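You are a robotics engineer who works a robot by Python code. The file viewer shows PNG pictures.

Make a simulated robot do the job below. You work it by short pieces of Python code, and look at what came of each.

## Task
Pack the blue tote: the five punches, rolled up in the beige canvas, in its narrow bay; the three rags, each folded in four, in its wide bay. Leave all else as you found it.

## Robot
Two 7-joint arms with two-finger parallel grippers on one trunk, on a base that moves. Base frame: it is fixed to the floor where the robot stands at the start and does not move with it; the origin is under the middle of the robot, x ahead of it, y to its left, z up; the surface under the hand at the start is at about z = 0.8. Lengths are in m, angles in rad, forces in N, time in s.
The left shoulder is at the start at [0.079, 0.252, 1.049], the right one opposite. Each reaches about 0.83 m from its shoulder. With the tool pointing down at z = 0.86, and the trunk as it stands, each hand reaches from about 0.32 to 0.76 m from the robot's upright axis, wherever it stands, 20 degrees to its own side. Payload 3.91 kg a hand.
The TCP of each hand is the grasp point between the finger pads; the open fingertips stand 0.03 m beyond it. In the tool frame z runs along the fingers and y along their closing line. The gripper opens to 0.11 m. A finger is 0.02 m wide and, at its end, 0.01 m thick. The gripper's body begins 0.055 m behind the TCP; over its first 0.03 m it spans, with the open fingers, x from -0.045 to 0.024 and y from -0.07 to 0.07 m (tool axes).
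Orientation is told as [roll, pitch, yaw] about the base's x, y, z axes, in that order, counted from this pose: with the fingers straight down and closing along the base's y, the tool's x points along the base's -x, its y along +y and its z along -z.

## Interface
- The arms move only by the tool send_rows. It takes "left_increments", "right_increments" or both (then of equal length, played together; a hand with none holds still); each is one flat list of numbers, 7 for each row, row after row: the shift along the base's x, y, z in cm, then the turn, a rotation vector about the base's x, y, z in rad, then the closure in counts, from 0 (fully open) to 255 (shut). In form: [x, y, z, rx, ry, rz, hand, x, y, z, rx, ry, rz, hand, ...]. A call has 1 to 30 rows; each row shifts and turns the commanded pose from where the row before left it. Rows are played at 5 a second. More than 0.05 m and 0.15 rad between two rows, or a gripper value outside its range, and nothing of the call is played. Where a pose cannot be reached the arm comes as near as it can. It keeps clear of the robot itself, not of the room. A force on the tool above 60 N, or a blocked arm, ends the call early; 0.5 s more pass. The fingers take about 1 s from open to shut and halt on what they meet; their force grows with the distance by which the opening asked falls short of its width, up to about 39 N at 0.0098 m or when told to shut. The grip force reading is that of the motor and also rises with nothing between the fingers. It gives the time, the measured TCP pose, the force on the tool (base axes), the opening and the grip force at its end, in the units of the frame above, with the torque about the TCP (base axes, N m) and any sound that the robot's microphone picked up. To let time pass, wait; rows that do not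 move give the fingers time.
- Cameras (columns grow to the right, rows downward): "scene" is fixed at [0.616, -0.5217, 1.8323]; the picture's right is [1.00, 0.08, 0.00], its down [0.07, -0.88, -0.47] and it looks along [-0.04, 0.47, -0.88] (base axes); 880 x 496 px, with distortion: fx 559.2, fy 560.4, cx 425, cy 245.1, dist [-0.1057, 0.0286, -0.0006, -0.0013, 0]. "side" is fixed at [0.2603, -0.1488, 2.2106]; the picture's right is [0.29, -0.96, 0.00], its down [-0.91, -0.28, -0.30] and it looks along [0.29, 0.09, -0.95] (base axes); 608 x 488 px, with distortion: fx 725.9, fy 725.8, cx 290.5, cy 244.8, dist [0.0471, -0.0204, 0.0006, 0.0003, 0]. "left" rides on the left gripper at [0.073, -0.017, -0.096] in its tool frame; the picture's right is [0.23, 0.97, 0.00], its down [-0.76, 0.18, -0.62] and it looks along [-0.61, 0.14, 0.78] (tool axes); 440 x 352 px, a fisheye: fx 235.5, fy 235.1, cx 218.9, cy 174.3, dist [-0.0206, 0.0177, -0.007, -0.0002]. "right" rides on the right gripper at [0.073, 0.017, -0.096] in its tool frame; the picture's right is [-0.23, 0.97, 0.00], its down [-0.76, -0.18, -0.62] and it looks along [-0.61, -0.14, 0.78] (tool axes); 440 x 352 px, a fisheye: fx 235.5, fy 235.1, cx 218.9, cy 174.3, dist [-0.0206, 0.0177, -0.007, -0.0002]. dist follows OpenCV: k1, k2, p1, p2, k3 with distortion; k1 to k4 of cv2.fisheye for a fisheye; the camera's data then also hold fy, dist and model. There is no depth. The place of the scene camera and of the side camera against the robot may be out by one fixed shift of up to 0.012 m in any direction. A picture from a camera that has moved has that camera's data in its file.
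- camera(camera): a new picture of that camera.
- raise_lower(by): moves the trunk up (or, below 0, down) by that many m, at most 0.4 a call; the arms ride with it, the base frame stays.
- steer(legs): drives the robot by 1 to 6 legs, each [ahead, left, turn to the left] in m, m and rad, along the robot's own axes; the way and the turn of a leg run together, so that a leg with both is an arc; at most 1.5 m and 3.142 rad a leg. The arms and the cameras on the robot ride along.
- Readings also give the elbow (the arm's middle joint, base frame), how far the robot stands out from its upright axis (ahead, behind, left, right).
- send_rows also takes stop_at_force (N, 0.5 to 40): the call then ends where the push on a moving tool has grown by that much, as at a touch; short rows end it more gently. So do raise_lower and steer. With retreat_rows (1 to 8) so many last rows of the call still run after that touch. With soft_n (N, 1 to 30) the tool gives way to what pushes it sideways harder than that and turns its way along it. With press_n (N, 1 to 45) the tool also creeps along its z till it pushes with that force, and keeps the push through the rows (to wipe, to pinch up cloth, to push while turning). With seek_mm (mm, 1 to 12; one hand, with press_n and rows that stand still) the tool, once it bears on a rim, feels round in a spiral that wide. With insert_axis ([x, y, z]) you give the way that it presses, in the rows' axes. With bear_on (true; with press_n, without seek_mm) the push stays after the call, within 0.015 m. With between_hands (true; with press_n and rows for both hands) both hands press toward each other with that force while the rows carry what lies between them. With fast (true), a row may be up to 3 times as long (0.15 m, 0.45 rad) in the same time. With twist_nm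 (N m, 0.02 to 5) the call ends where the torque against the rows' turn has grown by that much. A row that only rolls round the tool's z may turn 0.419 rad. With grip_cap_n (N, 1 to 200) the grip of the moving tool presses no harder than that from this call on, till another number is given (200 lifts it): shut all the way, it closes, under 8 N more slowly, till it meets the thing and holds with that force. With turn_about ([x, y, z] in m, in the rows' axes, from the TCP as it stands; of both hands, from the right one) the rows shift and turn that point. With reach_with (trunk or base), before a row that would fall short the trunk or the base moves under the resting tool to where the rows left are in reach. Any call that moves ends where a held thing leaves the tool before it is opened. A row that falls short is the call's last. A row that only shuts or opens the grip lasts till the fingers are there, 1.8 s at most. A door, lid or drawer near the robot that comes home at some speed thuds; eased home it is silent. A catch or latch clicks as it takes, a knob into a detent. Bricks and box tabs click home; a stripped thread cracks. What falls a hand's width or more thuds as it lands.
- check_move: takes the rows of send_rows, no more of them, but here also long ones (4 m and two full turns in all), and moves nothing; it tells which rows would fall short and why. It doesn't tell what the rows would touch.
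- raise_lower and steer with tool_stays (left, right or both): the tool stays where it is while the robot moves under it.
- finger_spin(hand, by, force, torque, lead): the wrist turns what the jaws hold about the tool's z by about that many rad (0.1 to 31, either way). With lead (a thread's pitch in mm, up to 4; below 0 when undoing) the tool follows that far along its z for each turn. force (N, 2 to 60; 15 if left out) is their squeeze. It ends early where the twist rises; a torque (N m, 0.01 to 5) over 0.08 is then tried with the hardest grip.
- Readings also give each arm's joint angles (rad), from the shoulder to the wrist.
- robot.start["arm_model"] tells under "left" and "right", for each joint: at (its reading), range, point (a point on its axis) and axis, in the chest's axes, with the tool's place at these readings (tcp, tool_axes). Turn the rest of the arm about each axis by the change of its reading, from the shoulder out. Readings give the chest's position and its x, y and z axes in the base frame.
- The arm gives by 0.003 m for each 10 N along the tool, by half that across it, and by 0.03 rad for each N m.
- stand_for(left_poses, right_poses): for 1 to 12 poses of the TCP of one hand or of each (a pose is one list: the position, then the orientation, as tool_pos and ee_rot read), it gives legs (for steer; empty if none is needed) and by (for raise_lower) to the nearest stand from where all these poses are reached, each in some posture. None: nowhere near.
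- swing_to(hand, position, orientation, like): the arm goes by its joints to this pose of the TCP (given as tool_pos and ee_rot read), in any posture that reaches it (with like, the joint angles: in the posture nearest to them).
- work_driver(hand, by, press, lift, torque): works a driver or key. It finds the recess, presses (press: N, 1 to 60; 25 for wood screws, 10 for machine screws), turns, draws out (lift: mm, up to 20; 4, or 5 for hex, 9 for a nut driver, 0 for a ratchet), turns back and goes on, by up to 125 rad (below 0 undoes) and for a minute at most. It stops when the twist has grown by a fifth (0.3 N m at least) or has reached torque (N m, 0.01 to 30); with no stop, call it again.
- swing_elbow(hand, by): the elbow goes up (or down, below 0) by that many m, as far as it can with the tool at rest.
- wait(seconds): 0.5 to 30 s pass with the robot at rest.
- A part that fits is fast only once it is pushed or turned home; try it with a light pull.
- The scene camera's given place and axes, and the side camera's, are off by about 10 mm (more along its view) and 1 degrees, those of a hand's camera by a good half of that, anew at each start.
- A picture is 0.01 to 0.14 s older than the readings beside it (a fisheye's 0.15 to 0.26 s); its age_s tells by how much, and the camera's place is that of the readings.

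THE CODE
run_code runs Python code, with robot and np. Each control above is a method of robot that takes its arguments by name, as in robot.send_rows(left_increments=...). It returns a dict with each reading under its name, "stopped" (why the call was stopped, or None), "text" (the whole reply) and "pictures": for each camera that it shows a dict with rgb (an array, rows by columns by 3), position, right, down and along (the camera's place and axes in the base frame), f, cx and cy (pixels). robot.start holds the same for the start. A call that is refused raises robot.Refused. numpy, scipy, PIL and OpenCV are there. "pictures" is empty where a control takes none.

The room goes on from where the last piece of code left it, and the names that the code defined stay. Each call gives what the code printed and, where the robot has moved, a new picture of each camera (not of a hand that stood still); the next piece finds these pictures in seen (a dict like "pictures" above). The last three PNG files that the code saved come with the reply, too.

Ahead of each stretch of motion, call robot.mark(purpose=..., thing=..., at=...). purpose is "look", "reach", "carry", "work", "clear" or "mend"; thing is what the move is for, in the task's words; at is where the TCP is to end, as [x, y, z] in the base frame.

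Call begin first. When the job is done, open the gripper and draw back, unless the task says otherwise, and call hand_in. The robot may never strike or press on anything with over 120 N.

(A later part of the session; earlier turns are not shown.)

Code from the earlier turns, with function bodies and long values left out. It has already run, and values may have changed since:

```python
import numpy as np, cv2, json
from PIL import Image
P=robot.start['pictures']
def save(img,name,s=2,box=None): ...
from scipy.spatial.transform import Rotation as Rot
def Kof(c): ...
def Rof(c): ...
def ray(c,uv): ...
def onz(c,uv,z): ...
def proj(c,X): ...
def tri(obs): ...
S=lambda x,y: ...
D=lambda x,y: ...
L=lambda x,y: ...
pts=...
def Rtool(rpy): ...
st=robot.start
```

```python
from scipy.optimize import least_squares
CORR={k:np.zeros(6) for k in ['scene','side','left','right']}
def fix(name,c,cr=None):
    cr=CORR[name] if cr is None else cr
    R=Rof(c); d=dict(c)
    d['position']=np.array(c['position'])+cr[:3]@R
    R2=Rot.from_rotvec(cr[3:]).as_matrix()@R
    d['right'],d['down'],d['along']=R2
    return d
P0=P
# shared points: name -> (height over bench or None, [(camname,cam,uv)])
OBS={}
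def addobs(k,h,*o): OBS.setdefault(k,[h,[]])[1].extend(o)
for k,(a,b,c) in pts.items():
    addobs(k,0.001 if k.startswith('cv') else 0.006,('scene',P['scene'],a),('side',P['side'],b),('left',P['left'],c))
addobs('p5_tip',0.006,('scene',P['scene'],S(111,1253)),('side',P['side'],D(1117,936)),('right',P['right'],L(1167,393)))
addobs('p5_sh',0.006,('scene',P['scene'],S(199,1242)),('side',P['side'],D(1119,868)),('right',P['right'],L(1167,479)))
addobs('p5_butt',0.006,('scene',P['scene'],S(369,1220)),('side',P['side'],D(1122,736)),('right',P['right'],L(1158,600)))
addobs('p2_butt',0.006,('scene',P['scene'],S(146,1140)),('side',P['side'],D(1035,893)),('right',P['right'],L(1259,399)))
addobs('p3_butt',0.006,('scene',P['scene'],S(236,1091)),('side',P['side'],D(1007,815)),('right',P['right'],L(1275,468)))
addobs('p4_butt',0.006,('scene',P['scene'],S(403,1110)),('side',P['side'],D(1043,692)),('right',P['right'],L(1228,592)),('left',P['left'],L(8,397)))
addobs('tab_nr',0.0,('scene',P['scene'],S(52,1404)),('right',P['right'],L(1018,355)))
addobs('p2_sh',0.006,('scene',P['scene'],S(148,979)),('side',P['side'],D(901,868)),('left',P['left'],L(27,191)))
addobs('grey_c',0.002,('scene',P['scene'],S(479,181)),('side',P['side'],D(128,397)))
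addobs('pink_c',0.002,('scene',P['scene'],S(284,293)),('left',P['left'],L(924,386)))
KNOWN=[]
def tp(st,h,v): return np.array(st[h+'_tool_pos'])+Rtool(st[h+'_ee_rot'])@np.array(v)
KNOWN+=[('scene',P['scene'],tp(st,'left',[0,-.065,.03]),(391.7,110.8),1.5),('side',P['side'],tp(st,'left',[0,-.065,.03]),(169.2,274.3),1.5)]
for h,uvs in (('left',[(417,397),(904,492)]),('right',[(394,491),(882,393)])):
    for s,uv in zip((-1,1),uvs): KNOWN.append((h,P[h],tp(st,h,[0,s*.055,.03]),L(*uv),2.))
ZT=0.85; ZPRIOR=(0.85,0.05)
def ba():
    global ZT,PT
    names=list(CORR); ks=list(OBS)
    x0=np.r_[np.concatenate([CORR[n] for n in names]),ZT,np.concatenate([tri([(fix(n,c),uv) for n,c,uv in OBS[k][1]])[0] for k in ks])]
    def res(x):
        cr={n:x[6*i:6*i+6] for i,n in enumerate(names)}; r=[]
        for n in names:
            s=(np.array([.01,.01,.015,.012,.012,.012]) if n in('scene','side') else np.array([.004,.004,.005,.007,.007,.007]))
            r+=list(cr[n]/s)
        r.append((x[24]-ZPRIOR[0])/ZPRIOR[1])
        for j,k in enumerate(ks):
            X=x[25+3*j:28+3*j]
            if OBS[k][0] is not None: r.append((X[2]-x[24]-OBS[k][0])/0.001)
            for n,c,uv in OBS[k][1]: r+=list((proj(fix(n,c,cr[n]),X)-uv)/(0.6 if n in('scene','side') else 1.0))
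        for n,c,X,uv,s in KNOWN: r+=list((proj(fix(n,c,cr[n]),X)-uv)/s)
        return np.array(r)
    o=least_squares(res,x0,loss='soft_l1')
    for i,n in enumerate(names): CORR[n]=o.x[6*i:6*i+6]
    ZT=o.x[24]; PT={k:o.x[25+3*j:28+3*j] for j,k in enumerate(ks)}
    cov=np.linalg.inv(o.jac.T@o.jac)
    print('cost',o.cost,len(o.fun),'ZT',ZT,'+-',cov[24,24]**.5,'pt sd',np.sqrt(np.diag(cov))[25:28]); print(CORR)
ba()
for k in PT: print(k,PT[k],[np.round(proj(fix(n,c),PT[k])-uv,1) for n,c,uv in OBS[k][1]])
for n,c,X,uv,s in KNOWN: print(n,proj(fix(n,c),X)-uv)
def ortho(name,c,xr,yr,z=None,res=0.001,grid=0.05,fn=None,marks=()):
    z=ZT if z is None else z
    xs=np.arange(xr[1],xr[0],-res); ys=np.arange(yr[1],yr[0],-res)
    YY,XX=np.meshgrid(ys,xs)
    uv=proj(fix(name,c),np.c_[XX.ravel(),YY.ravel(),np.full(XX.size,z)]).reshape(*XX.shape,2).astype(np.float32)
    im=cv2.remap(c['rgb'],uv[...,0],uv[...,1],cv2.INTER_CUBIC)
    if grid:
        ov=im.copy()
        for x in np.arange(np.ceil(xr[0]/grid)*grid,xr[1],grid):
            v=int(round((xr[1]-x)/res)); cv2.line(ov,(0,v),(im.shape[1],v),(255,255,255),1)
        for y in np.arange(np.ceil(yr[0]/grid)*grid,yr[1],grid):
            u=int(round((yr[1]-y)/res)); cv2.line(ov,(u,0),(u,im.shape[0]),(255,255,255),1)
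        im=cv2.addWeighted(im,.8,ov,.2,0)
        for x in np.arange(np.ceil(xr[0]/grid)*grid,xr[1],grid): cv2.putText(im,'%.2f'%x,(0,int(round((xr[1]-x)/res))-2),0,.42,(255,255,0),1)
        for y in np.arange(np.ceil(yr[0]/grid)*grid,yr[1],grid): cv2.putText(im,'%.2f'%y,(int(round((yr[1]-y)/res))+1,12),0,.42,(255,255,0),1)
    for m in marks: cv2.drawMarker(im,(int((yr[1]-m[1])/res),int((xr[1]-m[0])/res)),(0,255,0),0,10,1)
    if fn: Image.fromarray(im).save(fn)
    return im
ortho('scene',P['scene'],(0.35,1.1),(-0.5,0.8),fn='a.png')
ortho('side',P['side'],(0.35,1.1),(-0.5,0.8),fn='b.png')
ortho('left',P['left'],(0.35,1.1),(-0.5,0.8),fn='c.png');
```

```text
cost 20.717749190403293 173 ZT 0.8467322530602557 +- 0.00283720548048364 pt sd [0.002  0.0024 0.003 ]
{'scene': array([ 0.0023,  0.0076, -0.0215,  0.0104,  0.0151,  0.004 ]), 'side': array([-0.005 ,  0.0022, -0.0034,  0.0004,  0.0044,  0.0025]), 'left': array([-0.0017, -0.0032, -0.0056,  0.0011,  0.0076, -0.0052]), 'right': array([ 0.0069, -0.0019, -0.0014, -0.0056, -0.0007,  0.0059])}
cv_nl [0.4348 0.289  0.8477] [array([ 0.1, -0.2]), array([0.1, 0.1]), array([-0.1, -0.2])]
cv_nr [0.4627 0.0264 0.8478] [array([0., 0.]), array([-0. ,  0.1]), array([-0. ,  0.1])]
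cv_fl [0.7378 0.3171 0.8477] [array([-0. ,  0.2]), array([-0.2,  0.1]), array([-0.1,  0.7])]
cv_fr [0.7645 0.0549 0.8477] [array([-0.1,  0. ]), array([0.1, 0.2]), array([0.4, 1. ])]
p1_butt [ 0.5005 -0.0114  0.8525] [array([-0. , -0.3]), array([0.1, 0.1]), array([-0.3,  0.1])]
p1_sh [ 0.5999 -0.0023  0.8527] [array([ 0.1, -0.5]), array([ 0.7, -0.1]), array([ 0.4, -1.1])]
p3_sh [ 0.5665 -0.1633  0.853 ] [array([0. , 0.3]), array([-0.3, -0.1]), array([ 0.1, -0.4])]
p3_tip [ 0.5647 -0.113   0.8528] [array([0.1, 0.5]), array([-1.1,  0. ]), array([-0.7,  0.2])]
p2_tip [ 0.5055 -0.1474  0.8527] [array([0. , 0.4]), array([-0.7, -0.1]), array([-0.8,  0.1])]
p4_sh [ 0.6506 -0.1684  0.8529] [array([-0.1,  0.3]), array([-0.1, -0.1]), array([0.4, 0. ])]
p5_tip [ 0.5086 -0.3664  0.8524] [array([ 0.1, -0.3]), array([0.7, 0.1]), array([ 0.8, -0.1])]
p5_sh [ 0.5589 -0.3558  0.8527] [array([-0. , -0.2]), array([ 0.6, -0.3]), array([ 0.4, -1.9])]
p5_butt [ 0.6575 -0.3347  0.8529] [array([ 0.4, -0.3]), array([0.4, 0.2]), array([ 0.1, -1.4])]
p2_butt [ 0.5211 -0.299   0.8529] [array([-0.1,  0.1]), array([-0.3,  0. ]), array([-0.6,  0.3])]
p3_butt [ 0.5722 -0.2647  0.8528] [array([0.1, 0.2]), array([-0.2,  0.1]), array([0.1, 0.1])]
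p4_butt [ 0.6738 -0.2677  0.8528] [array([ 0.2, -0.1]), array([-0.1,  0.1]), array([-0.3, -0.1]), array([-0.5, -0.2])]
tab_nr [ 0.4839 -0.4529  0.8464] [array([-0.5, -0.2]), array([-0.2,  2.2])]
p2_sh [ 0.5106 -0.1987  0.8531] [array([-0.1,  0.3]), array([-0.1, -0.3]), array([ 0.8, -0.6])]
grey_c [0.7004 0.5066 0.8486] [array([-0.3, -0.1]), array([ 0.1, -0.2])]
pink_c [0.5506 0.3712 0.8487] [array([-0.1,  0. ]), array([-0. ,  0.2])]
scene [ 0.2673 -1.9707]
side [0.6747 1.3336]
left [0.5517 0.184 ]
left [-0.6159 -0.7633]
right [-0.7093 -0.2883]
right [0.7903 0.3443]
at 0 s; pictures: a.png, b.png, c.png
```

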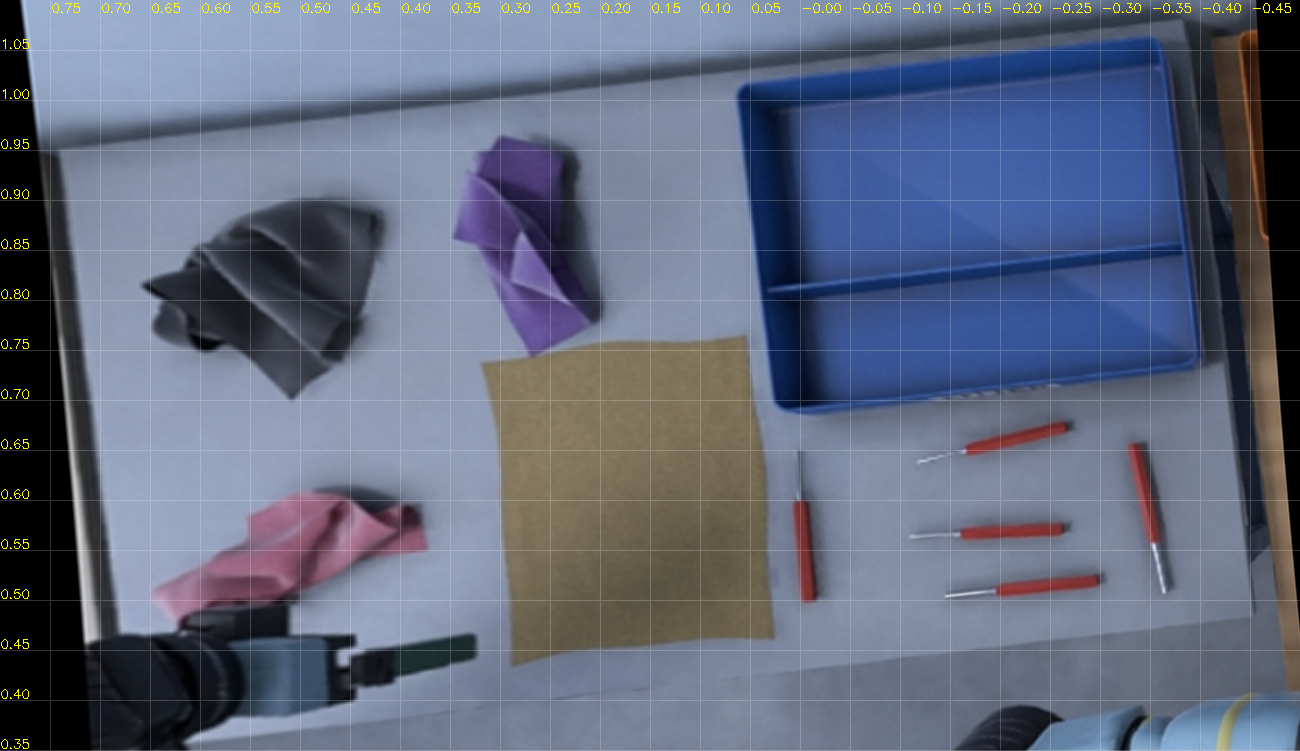

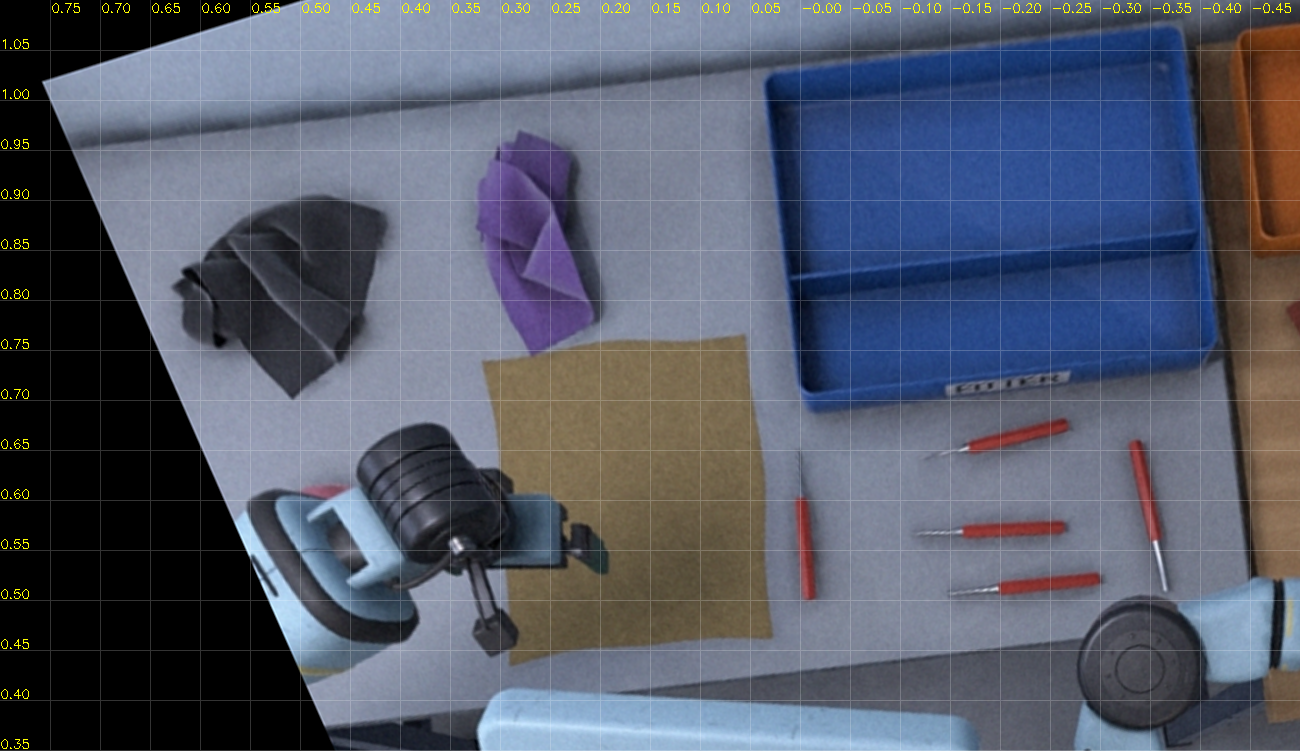

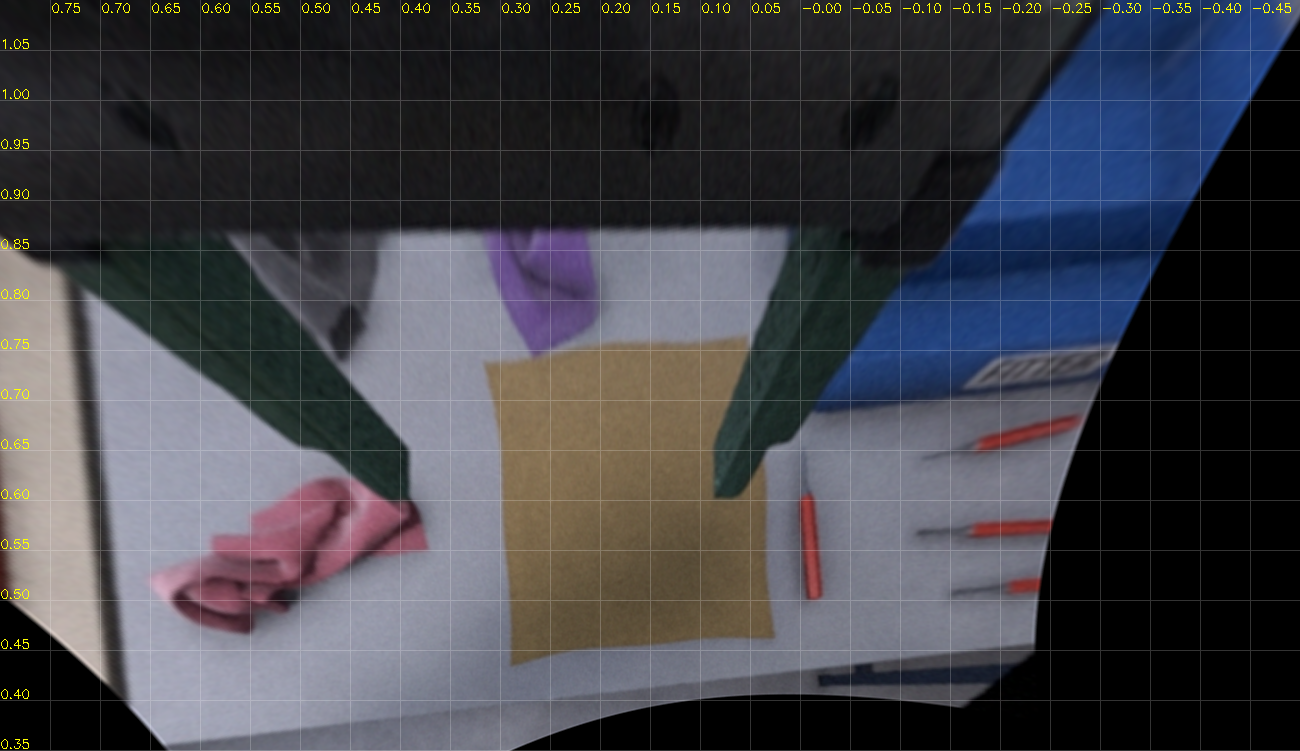

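```python
def bright(im,g=0.6): return (255*(im/255.)**g).astype(np.uint8)
save(bright(P['scene']['rgb']),'a.png',3,(0,0,440,496))
save(bright(P['side']['rgb']),'b.png',5,(0,60,250,200))
save(bright(P['scene']['rgb']),'c.png',6,(400,5,630,180))
sc=fix('scene',P['scene']);sd=fix('side',P['side'])
for k,a,b in [('rim_fl',(916,679),(796,211)),('rim_nl',(451,692),(728,560)),('rim_fr',(1054,1305),(1292,284)),('rim_nr',(503,1346),(1252,658)),('div_l',(624,697),(756,432)),('div_r',(707,1325),(1259,514))]:
    print(k,tri([(sc,S(*a)),(sd,D(*b))]))
for z in (0,0.1,0.2,0.3): print(z,onz(sc,(243,372),z),onz(sc,(290,255),z),onz(sc,(55,418),z))
def FK(hand,q,stt):
    m=robot.start['arm_model'][hand]; T=np.eye(4); Ts=[]
    for i in range(7):
        a=np.array(m['axis'][i]);a=a/np.linalg.norm(a);p=np.array(m['point'][i]);R=Rot.from_rotvec(a*(q[i]-m['at'][i])).as_matrix()
        M=np.eye(4);M[:3,:3]=R;M[:3,3]=p-R@p; Ts.append(T@np.r_[p,1]); T=T@M
    C=np.array(stt['chest axes']).T;c=np.array(stt['chest position'])
    return c+C@(T@np.r_[m['tcp'],1])[:3], C@T[:3,:3]@np.array(m['tool_axes']).T,[c+C@t[:3] for t in Ts]
print(FK('left',st['left_joint angles'],st))
print(FK('right',st['right_joint angles'],st))
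for nm,l,r in [('rollend',[[.75,.28,.88,0,0,.1]],[[.76,.08,.88,0,0,.1]]),('wide',None,[[.93,-.28,.9,0,0,.1]]),('grey',[[.88,.45,.88,0,0,.1]],None)]:
    kw={}
    if l:kw['left_poses']=l
    if r:kw['right_poses']=r
    print(nm,robot.stand_for(**kw)['text'])
```

```text
rim_fl (array([0.9914, 0.0261, 0.9061]), [array([-0.2,  0.1]), array([-0. , -0.3])])
rim_nl (array([ 0.6882, -0.009 ,  0.9076]), [array([ 0.1, -0.1]), array([0. , 0.1])])
rim_fr (array([ 1.0331, -0.3684,  0.9174]), [array([ 0.8, -0.3]), array([0. , 0.7])])
rim_nr (array([ 0.7322, -0.4068,  0.8964]), [array([-0.1,  0.1]), array([-0. , -0.1])])
div_l (array([0.8009, 0.0026, 0.8959]), [array([-0.2,  0.1]), array([-0. , -0.3])])
div_r (array([ 0.8443, -0.3877,  0.8998]), [array([ 0.5, -0.3]), array([0.1, 0.5])])
0 [-0.0585 -0.1136  0.    ] [0.0171 0.3372 0.    ] [-0.6745 -0.3386 -0.    ]
0.1 [-0.0218 -0.1366  0.1   ] [0.0497 0.2898 0.1   ] [-0.6045 -0.3494  0.1   ]
0.2 [ 0.0149 -0.1596  0.2   ] [0.0823 0.2424 0.2   ] [-0.5344 -0.3602  0.2   ]
0.3 [ 0.0516 -0.1826  0.3   ] [0.115  0.1951 0.3   ] [-0.4644 -0.371   0.3   ]
(array([0.4911, 0.2014, 1.0994]), array([[-0.9999, -0.0095, -0.0029],
       [-0.0096,  0.9999,  0.0034],
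       [ 0.0029,  0.0034, -1.    ]]), [array([0.079 , 0.1819, 1.0487]), array([0.079 , 0.2519, 1.0487]), array([0.1433, 0.3141, 1.0931]), array([0.3103, 0.4358, 1.2046]), array([0.3823, 0.3721, 1.2411]), array([0.4916, 0.2007, 1.2894]), array([0.4914, 0.2009, 1.2343])])
(array([ 0.4093, -0.6044,  1.0089]), array([[-0.9999,  0.0031,  0.0083],
       [ 0.0031,  1.    ,  0.0003],
       [-0.0083,  0.0003, -0.9999]]), [array([ 0.079 , -0.1821,  1.0487]), array([ 0.079 , -0.2521,  1.0487]), array([ 0.1748, -0.2579,  1.0759]), array([ 0.3956, -0.3009,  1.1436]), array([ 0.4192, -0.3983,  1.1667]), array([ 0.4077, -0.6043,  1.1989]), array([ 0.4083, -0.6043,  1.1439])])
rollend legs: [[0.225, 0.15, 0.0]]
by: 0.0
wide legs: [[0.3, 0.0, 0.0], [0.0, 0.0, 0.262]]
by: 0.0
grey legs: [[0.3, 0.075, 0.0]]
by: 0.0
at 0 s; pictures: scene, side, a.png, b.png, c.png
```

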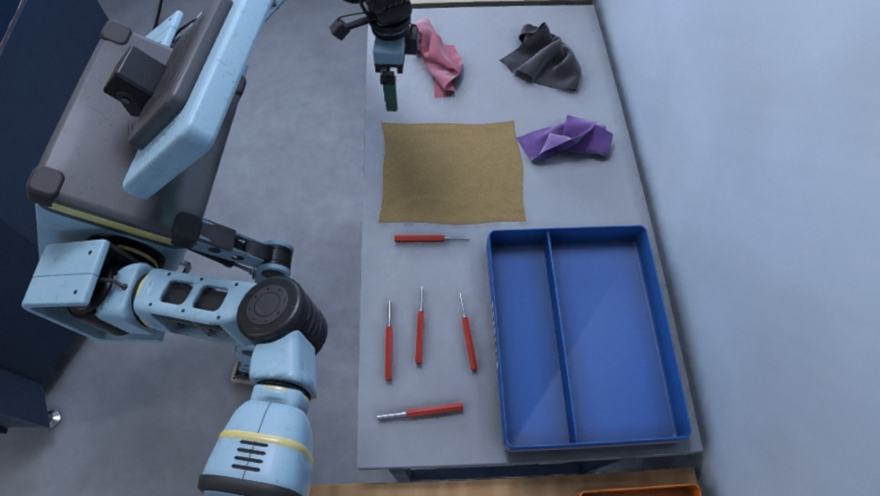

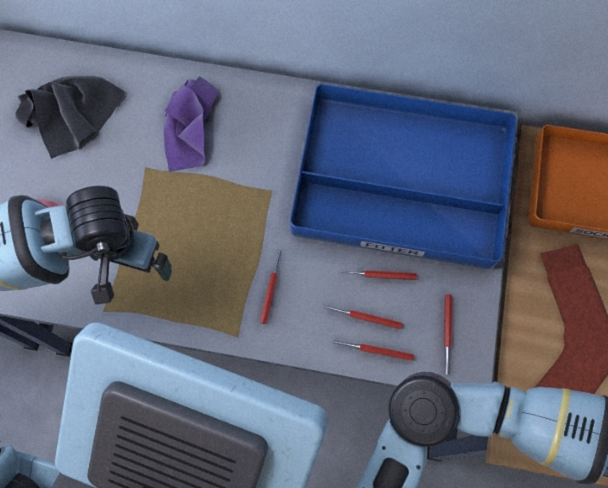

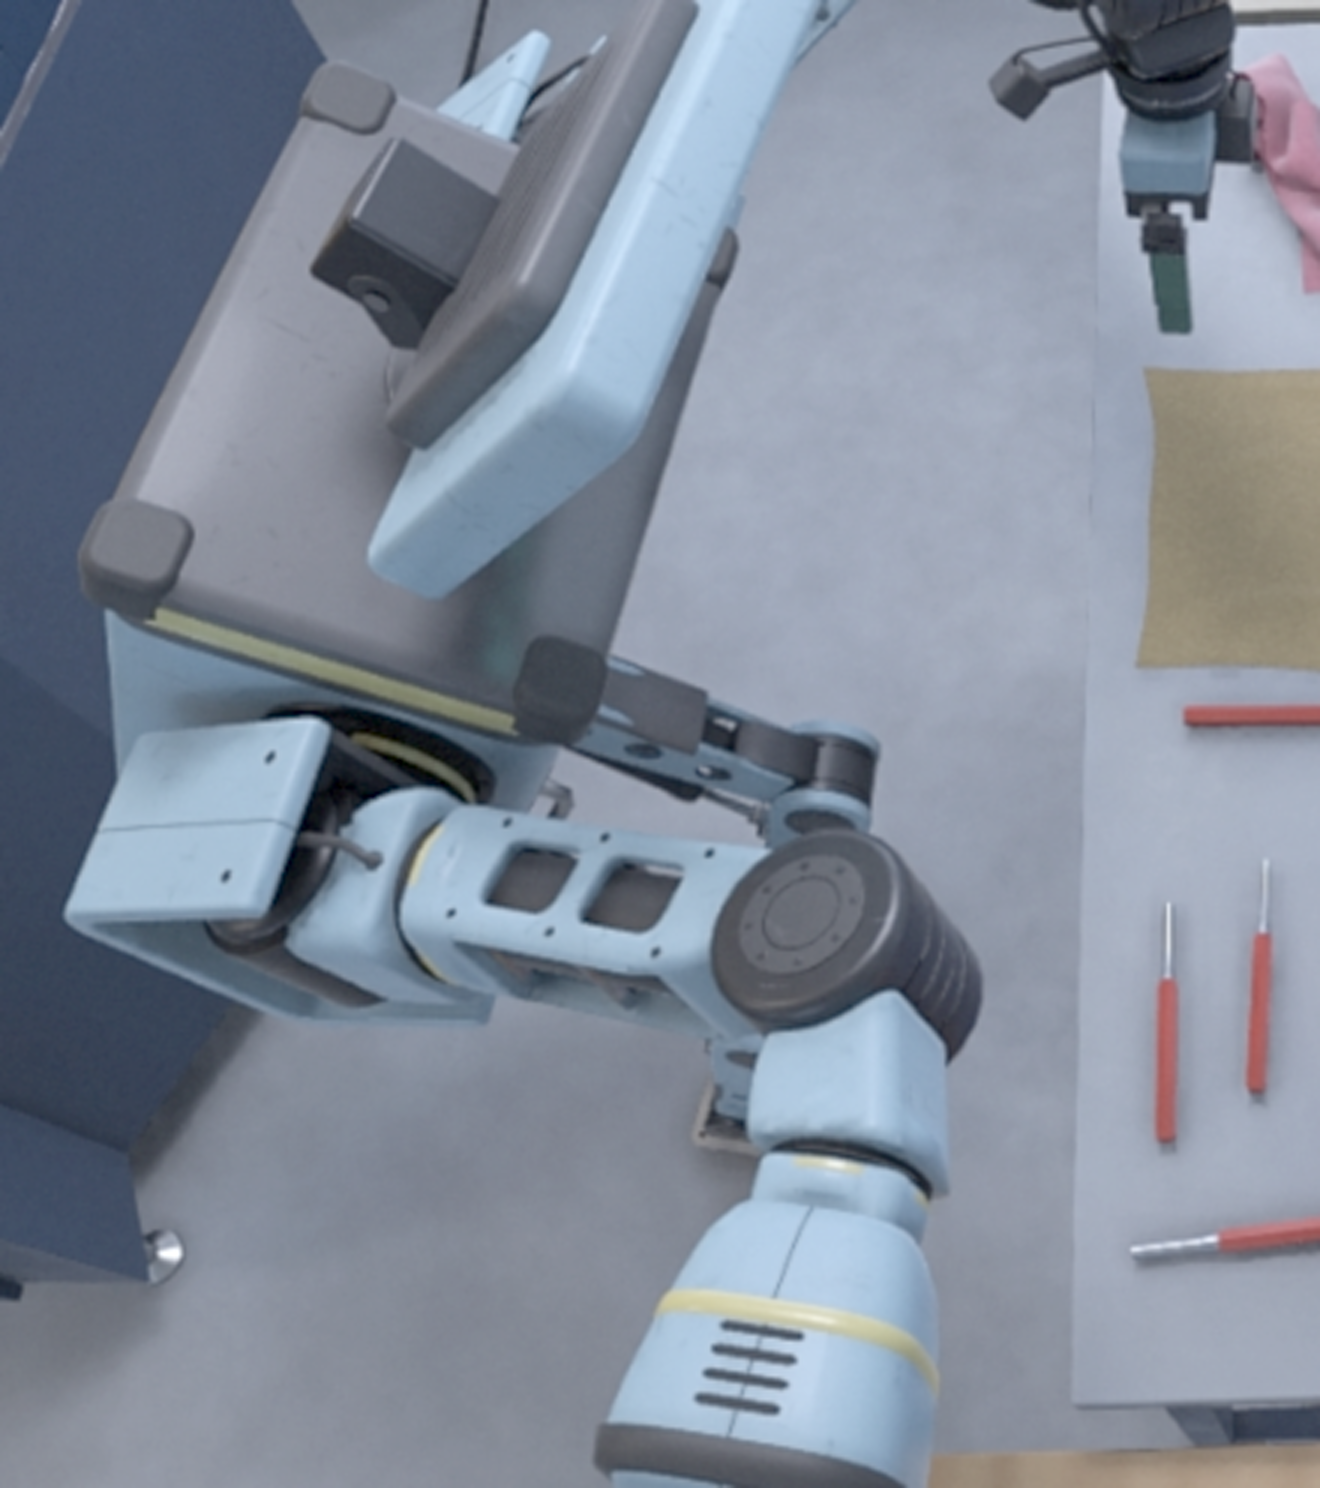

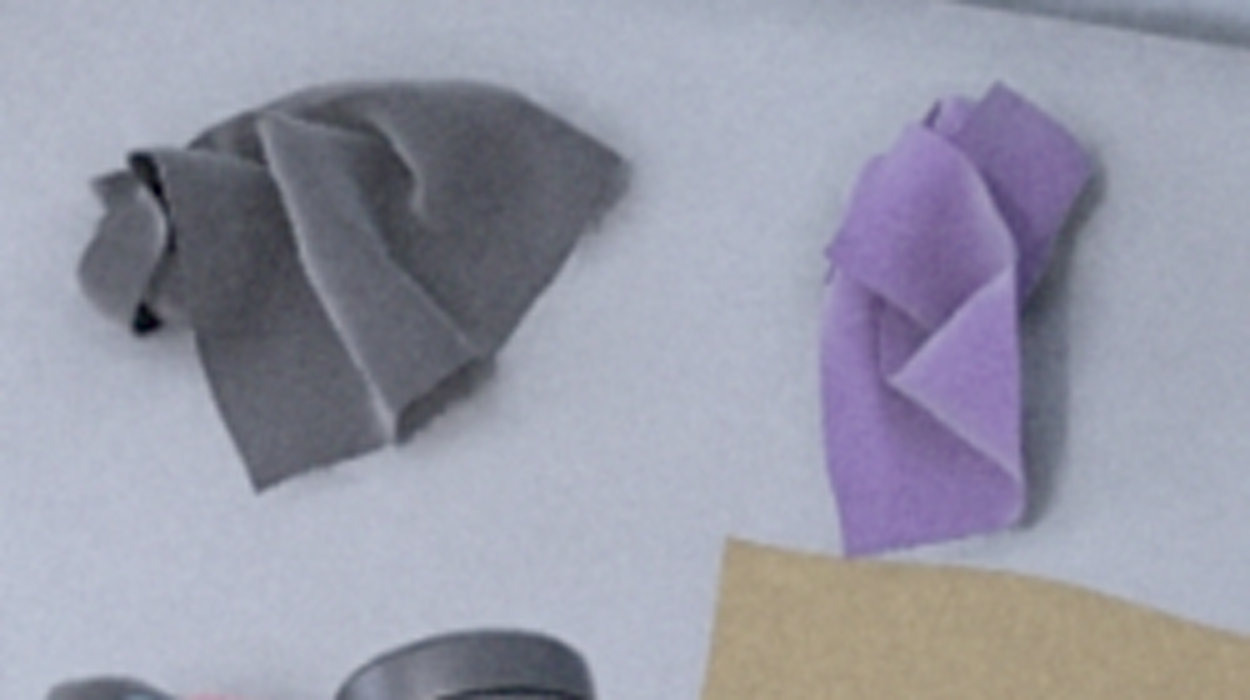

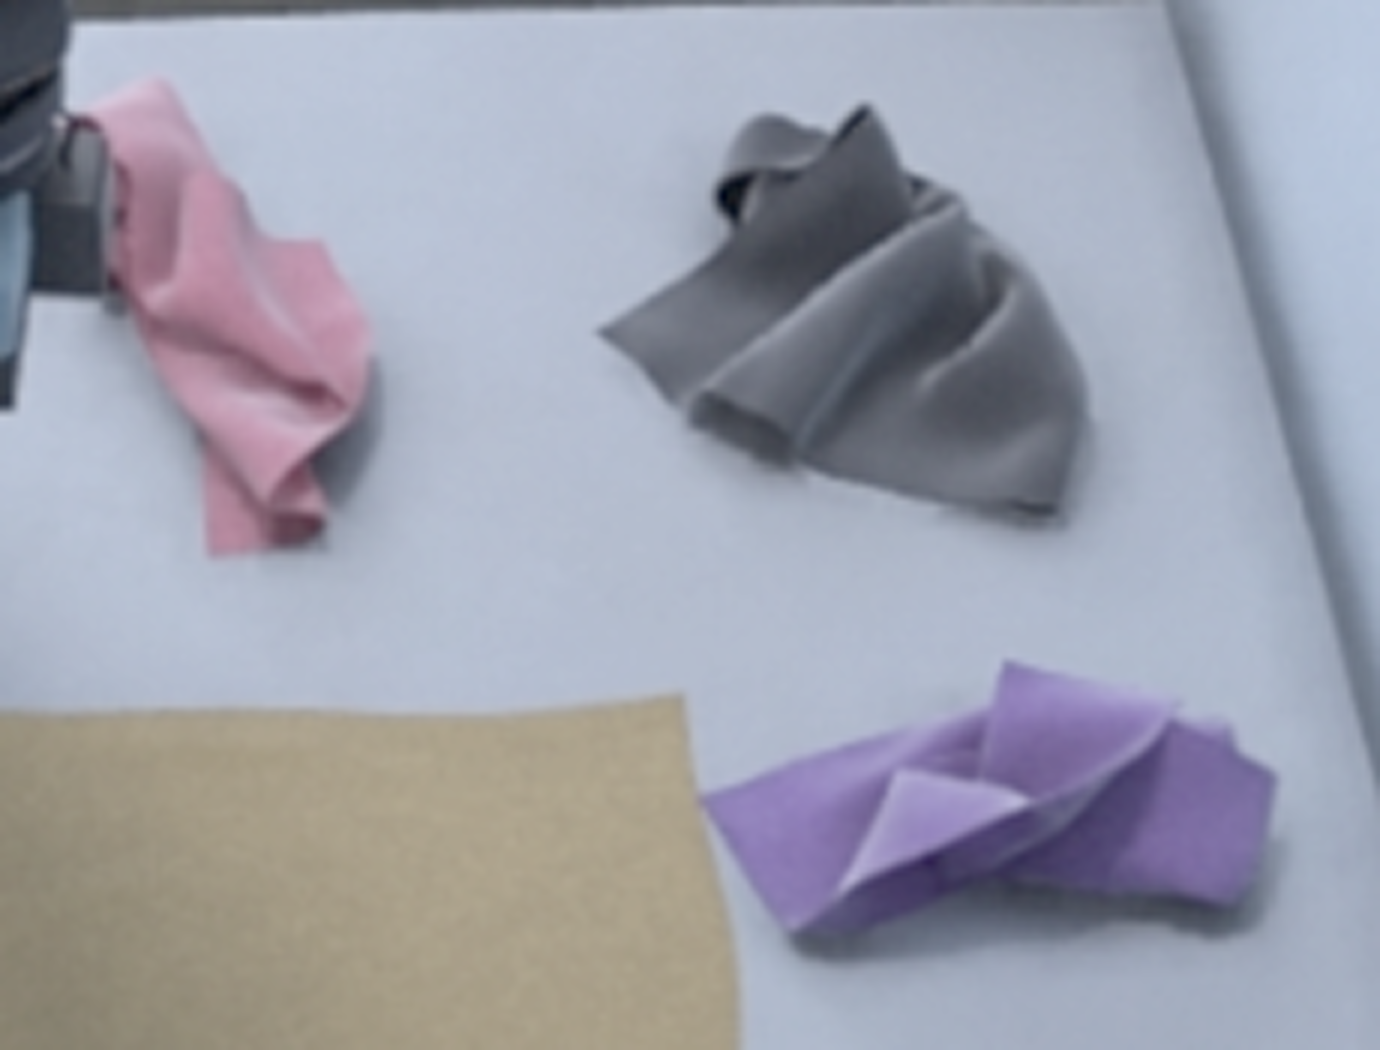

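```python
LOG=[]
def keep(r):
    global st
    st=r; LOG.append(r); return r
def brief(r):
    print('t',r.get('time'),'stopped:',r['stopped'])
    for h in('left','right'):
        if h+'_tool_pos' in r: print(' ',h,r[h+'_tool_pos'],r[h+'_ee_rot'],'w',r[h+'_width'],'gf',r[h+'_grasp_force'],'F',r[h+'_wrist_force'],'q',r[h+'_joint angles'])
robot.mark(purpose='reach',thing='punches',at=[0.491,0.2016,1.0999])
r=keep(robot.raise_lower(by=0.18,tool_stays='both'))
print(r['text'])
```

```text
time: 3.4
left_tool_pos: [0.4911, 0.2018, 1.0986]
left_ee_rot: [0.005, 0.005, 0.011]
left_wrist_force: [0.1, 0.0, -0.2]
left_ft_torque: [-0.01, 0.01, -0.01]
left_width: 0.11
left_grasp_force: 0.1
left_joint angles: [2.178, 0.646, -1.953, 1.672, -1.281, 1.408, -2.189]
left_elbow: [0.29, 0.4301, 1.332]
right_tool_pos: [0.4095, -0.6043, 1.008]
right_ee_rot: [0.0, -0.009, -0.003]
right_wrist_force: [-0.1, -0.3, -0.1]
right_ft_torque: [0.03, -0.02, 0.0]
right_width: 0.11
right_grasp_force: 0.0
right_joint angles: [1.861, 0.072, 1.763, 1.431, 1.491, 1.386, 1.656]
right_elbow: [0.3528, -0.305, 1.2519]
trunk travel left (down, up): [-0.491, 0.024]
robot x, y, heading: [-0.0011, 0.0024, 0.002]
stands out: [0.54, 0.28, 0.5, 0.67]
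chest position: [0.0043, -0.0002, 1.2416]
chest axes: [[0.9742, 0.0, -0.2258], [0.0, 1.0, 0.0], [0.2258, 0.0, 0.9742]]
at 3 s; pictures: scene, side
```

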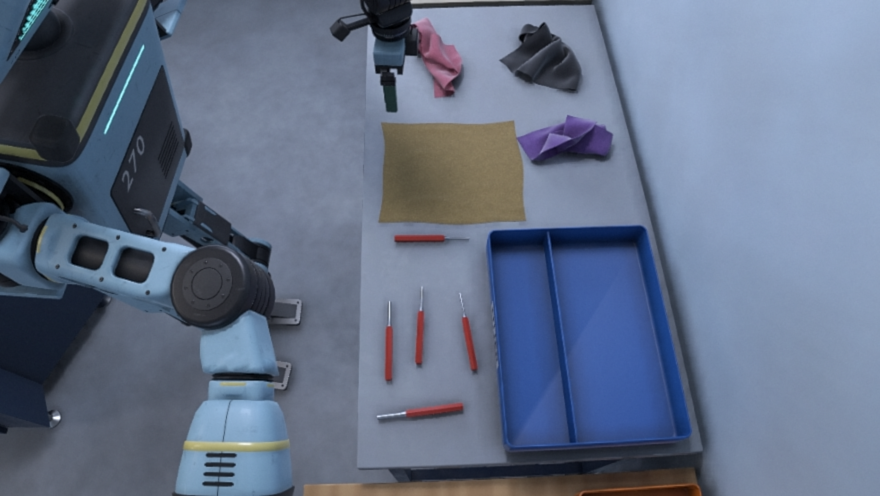

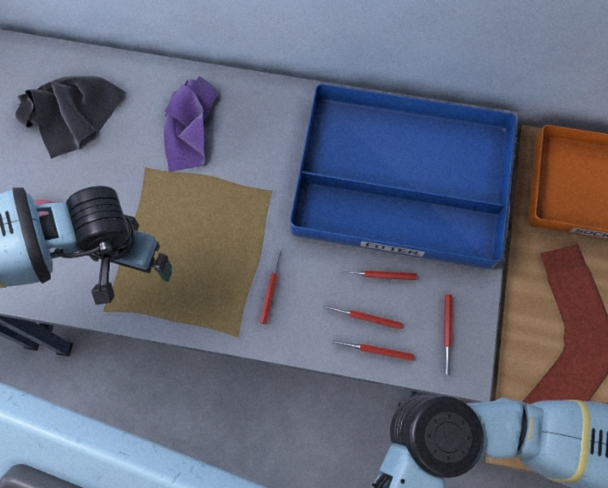

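```python
A=0.10
U=np.array([np.cos(A),np.sin(A),0]);V=np.array([-np.sin(A),np.cos(A),0]);Z=np.array([0,0,1.])
def B(u,v,z=0): return u*U+v*V+z*Z
def uv(p): return np.array([np.dot(p[:2],U[:2]),np.dot(p[:2],V[:2])]+list(p[2:]))
def leg_to(u,v,hd):
    x,y,h=st['robot x, y, heading']; d=B(u,v)[:2]-[x,y]; t=hd-h; a=h+t/2
    s=np.sinc(t/2/np.pi)
    return [float((np.cos(a)*d[0]+np.sin(a)*d[1])/s),float((-np.sin(a)*d[0]+np.cos(a)*d[1])/s),float(t)]
for k in PT: print(k,uv(PT[k]))
lg=leg_to(0.185,0.11,A);print(lg)
robot.mark(purpose='reach',thing='punches',at=[0.647,0.376,1.1])
r=keep(robot.steer(legs=[lg]))
print(r['text'])
```

```text
cv_nl [0.4615 0.2442 0.8477]
cv_nr [ 0.463  -0.0199  0.8478]
cv_fl [0.7658 0.2419 0.8477]
cv_fr [ 0.7661 -0.0217  0.8477]
p1_butt [ 0.4968 -0.0614  0.8525]
p1_sh [ 0.5967 -0.0621  0.8527]
p3_sh [ 0.5474 -0.2191  0.853 ]
p3_tip [ 0.5506 -0.1688  0.8528]
p2_tip [ 0.4883 -0.1971  0.8527]
p4_sh [ 0.6305 -0.2325  0.8529]
p5_tip [ 0.4694 -0.4153  0.8524]
p5_sh [ 0.5206 -0.4099  0.8527]
p5_butt [ 0.6208 -0.3986  0.8529]
p2_butt [ 0.4886 -0.3495  0.8529]
p3_butt [ 0.5429 -0.3205  0.8528]
p4_butt [ 0.6437 -0.3336  0.8528]
tab_nr [ 0.4363 -0.499   0.8464]
p2_sh [ 0.4882 -0.2487  0.8531]
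grey_c [0.7475 0.4342 0.8486]
pink_c [0.5849 0.3144 0.8487]
[0.18043852820300502, 0.11652301221218092, 0.098]
time: 5.7
left_tool_pos: [0.6456, 0.3733, 1.1002]
left_ee_rot: [0.005, 0.002, 0.11]
left_wrist_force: [-0.1, 0.0, -0.2]
left_ft_torque: [0.0, 0.0, 0.0]
left_width: 0.11
left_grasp_force: 0.1
left_joint angles: [2.182, 0.648, -1.951, 1.674, -1.281, 1.41, -2.187]
left_elbow: [0.4229, 0.5811, 1.3319]
right_tool_pos: [0.6445, -0.4366, 1.0093]
right_ee_rot: [0.0, -0.011, 0.096]
right_wrist_force: [-0.3, -0.1, 0.0]
right_ft_torque: [0.01, -0.03, 0.0]
right_width: 0.11
right_grasp_force: 0.0
right_joint angles: [1.862, 0.072, 1.761, 1.431, 1.489, 1.388, 1.655]
right_elbow: [0.5591, -0.1438, 1.253]
trunk travel left (down, up): [-0.49, 0.024]
robot x, y, heading: [0.1774, 0.1239, 0.102]
stands out: [0.54, 0.28, 0.5, 0.67]
chest position: [0.1808, 0.1243, 1.2421]
chest axes: [[0.9696, 0.0964, -0.2249], [-0.0989, 0.9951, 0.0003], [0.2238, 0.0219, 0.9744]]
at 6 s; pictures: scene, right, left, side
```

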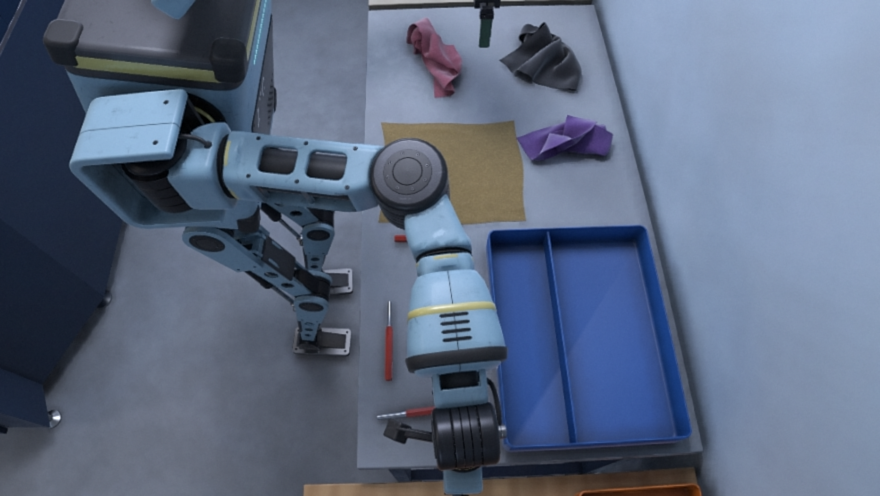

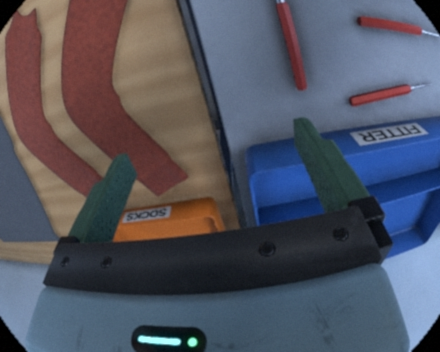

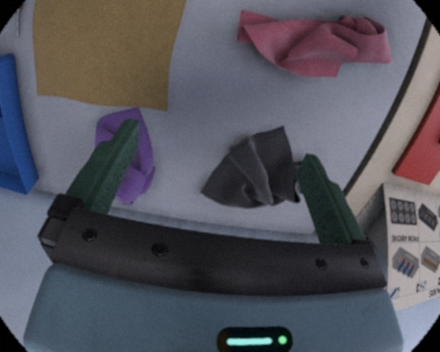

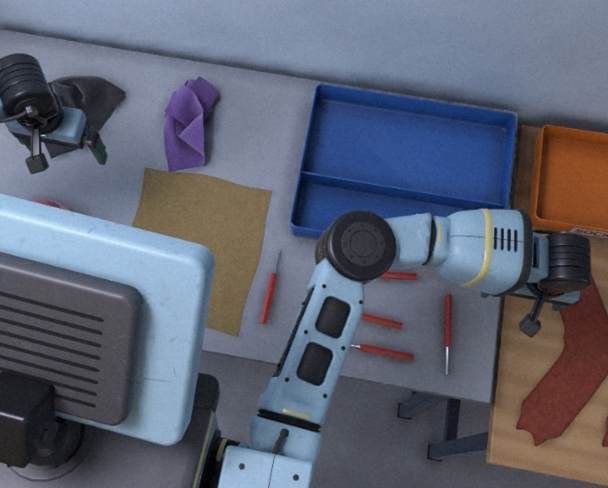

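```python
def overlay(name,c,Xs,fn,s=3,g=0.8):
    im=cv2.resize(bright(c['rgb'],g),None,fx=s,fy=s,interpolation=cv2.INTER_CUBIC)
    for X in Xs:
        p=(proj(fix(name,c),X)+.5)*s-.5
        cv2.drawMarker(im,(int(round(p[0])),int(round(p[1]))),(0,255,0),0,9,1)
    Image.fromarray(im).save(fn)
P1=dict(seen); st1=st
overlay('left',P1['left'],PT.values(),'a.png')
overlay('right',P1['right'],PT.values(),'b.png')
def RT(yaw,tilt_u=0,tilt_v=0):
    # yaw counted from the bench's u; then tilt about V (body leans to +u if >0) and about U
    return Rot.from_rotvec(U*tilt_u).as_matrix()@Rot.from_rotvec(V*tilt_v).as_matrix()@Rtool([0,0,A+yaw])
def rpy(R): return Rot.from_matrix(R@np.diag([-1.,1,-1])).as_euler('xyz')
RNG=np.array(robot.start['arm_model']['left']['range'])
def IK(hand,p,R,q0,stt=None,w=0.01):
    stt=stt or st
    def f(q):
        a,b,_=FK(hand,q,stt); return np.r_[(a-p)*10,Rot.from_matrix(b@R.T).as_rotvec()*2,w*(q-q0)]
    o=least_squares(f,np.clip(q0,RNG[:,0]+.02,RNG[:,1]-.02),bounds=(RNG[:,0]+.01,RNG[:,1]-.01))
    return o.x,np.linalg.norm(o.fun[:6])
q0=np.array([1.8,0.9,-1.8,1.6,-1.3,1.4,-1.0])
for nm,p,R in [('p2',B(.488,-.295,1.0),RT(-np.pi/2)),('p5',B(.571,-.404,1.0),RT(0.11)),('p5b',B(.571,-.404,1.0),RT(0.11-np.pi)),('place',B(.54,.1,.9),RT(-np.pi/2))]:
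    q,e=IK('right',p,R,q0); print(nm,q,e,uv(FK('right',q,st)[2][3]))
q,e=IK('right',B(.488,-.295,1.02),RT(-np.pi/2),q0)
qa=np.array(st['right_joint angles'])
for t in np.linspace(0,1,11):
    a,b,c=FK('right',qa+(q-qa)*t,st); print(round(t,1),uv(a),b[:,2],'elbow',uv(c[3]),'wrist',uv(c[5]))
```

```text
p2 [ 1.8294  1.562  -1.7732  2.2986 -1.685   1.4438 -0.8278] 7.330313478623637e-05 [ 0.2438 -0.4789  1.2323]
p5 [ 1.8631  1.4706 -1.783   1.8024 -1.5988  1.4262 -2.9194] 0.00012736968745605097 [ 0.274  -0.4746  1.2351]
p5b [ 1.8583  1.4712 -1.7778  1.8026 -1.5992  1.4268  0.2218] 0.00010919557993795588 [ 0.2738 -0.4747  1.2349]
place [ 1.6067  0.2439 -1.8203  1.8388 -1.8342  1.3413  0.0771] 0.00011345006740196722 [ 0.5341 -0.1988  1.1675]
0.0 [ 0.5973 -0.4989  1.0097] [ 0.0098  0.0028 -1.    ] elbow [ 0.541  -0.2001  1.253 ] wrist [ 0.5953 -0.4992  1.1997]
0.1 [ 0.4322 -0.599   1.1399] [-0.3506 -0.2789 -0.894 ] elbow [ 0.5286 -0.2488  1.2628] wrist [ 0.5038 -0.5528  1.3097]
0.2 [ 0.2803 -0.5907  1.2951] [-0.7139 -0.2896 -0.6375] elbow [ 0.5104 -0.2919  1.2715] wrist [ 0.4208 -0.5494  1.4162]
0.3 [ 0.1894 -0.4886  1.435 ] [-0.9303 -0.0318 -0.3654] elbow [ 0.4882 -0.3294  1.2782] wrist [ 0.3659 -0.5001  1.5044]
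0.4 [ 0.1844 -0.3396  1.5238] [-0.9101  0.362  -0.2014] elbow [ 0.463  -0.3619  1.282 ] wrist [ 0.3497 -0.4252  1.562 ]
0.5 [ 0.2568 -0.2014  1.5417] [-0.6756  0.7075 -0.2074] elbow [ 0.4355 -0.3903  1.2822] wrist [ 0.3712 -0.3479  1.5811]
0.6 [ 0.3697 -0.1179  1.4898] [-0.3431  0.8651 -0.366 ] elbow [ 0.4052 -0.4156  1.2785] wrist [ 0.4183 -0.288   1.5592]
0.7 [ 0.4762 -0.1049  1.3862] [-0.0541  0.7975 -0.601 ] elbow [ 0.3715 -0.4378  1.2712] wrist [ 0.4714 -0.2568  1.5003]
0.8 [ 0.539  -0.15    1.2575] [ 0.0976  0.5637 -0.8202] elbow [ 0.3333 -0.4567  1.2607] wrist [ 0.5099 -0.2548  1.4133]
0.9 [ 0.5414 -0.2238  1.1295] [ 0.0987  0.2675 -0.9585] elbow [ 0.29   -0.471   1.2481] wrist [ 0.5177 -0.2727  1.3116]
1.0 [ 0.488 -0.295  1.02 ] [-0.  0. -1.] elbow [ 0.2415 -0.4792  1.2344] wrist [ 0.4881 -0.2951  1.21  ]
at 6 s; pictures: a.png, b.png
```

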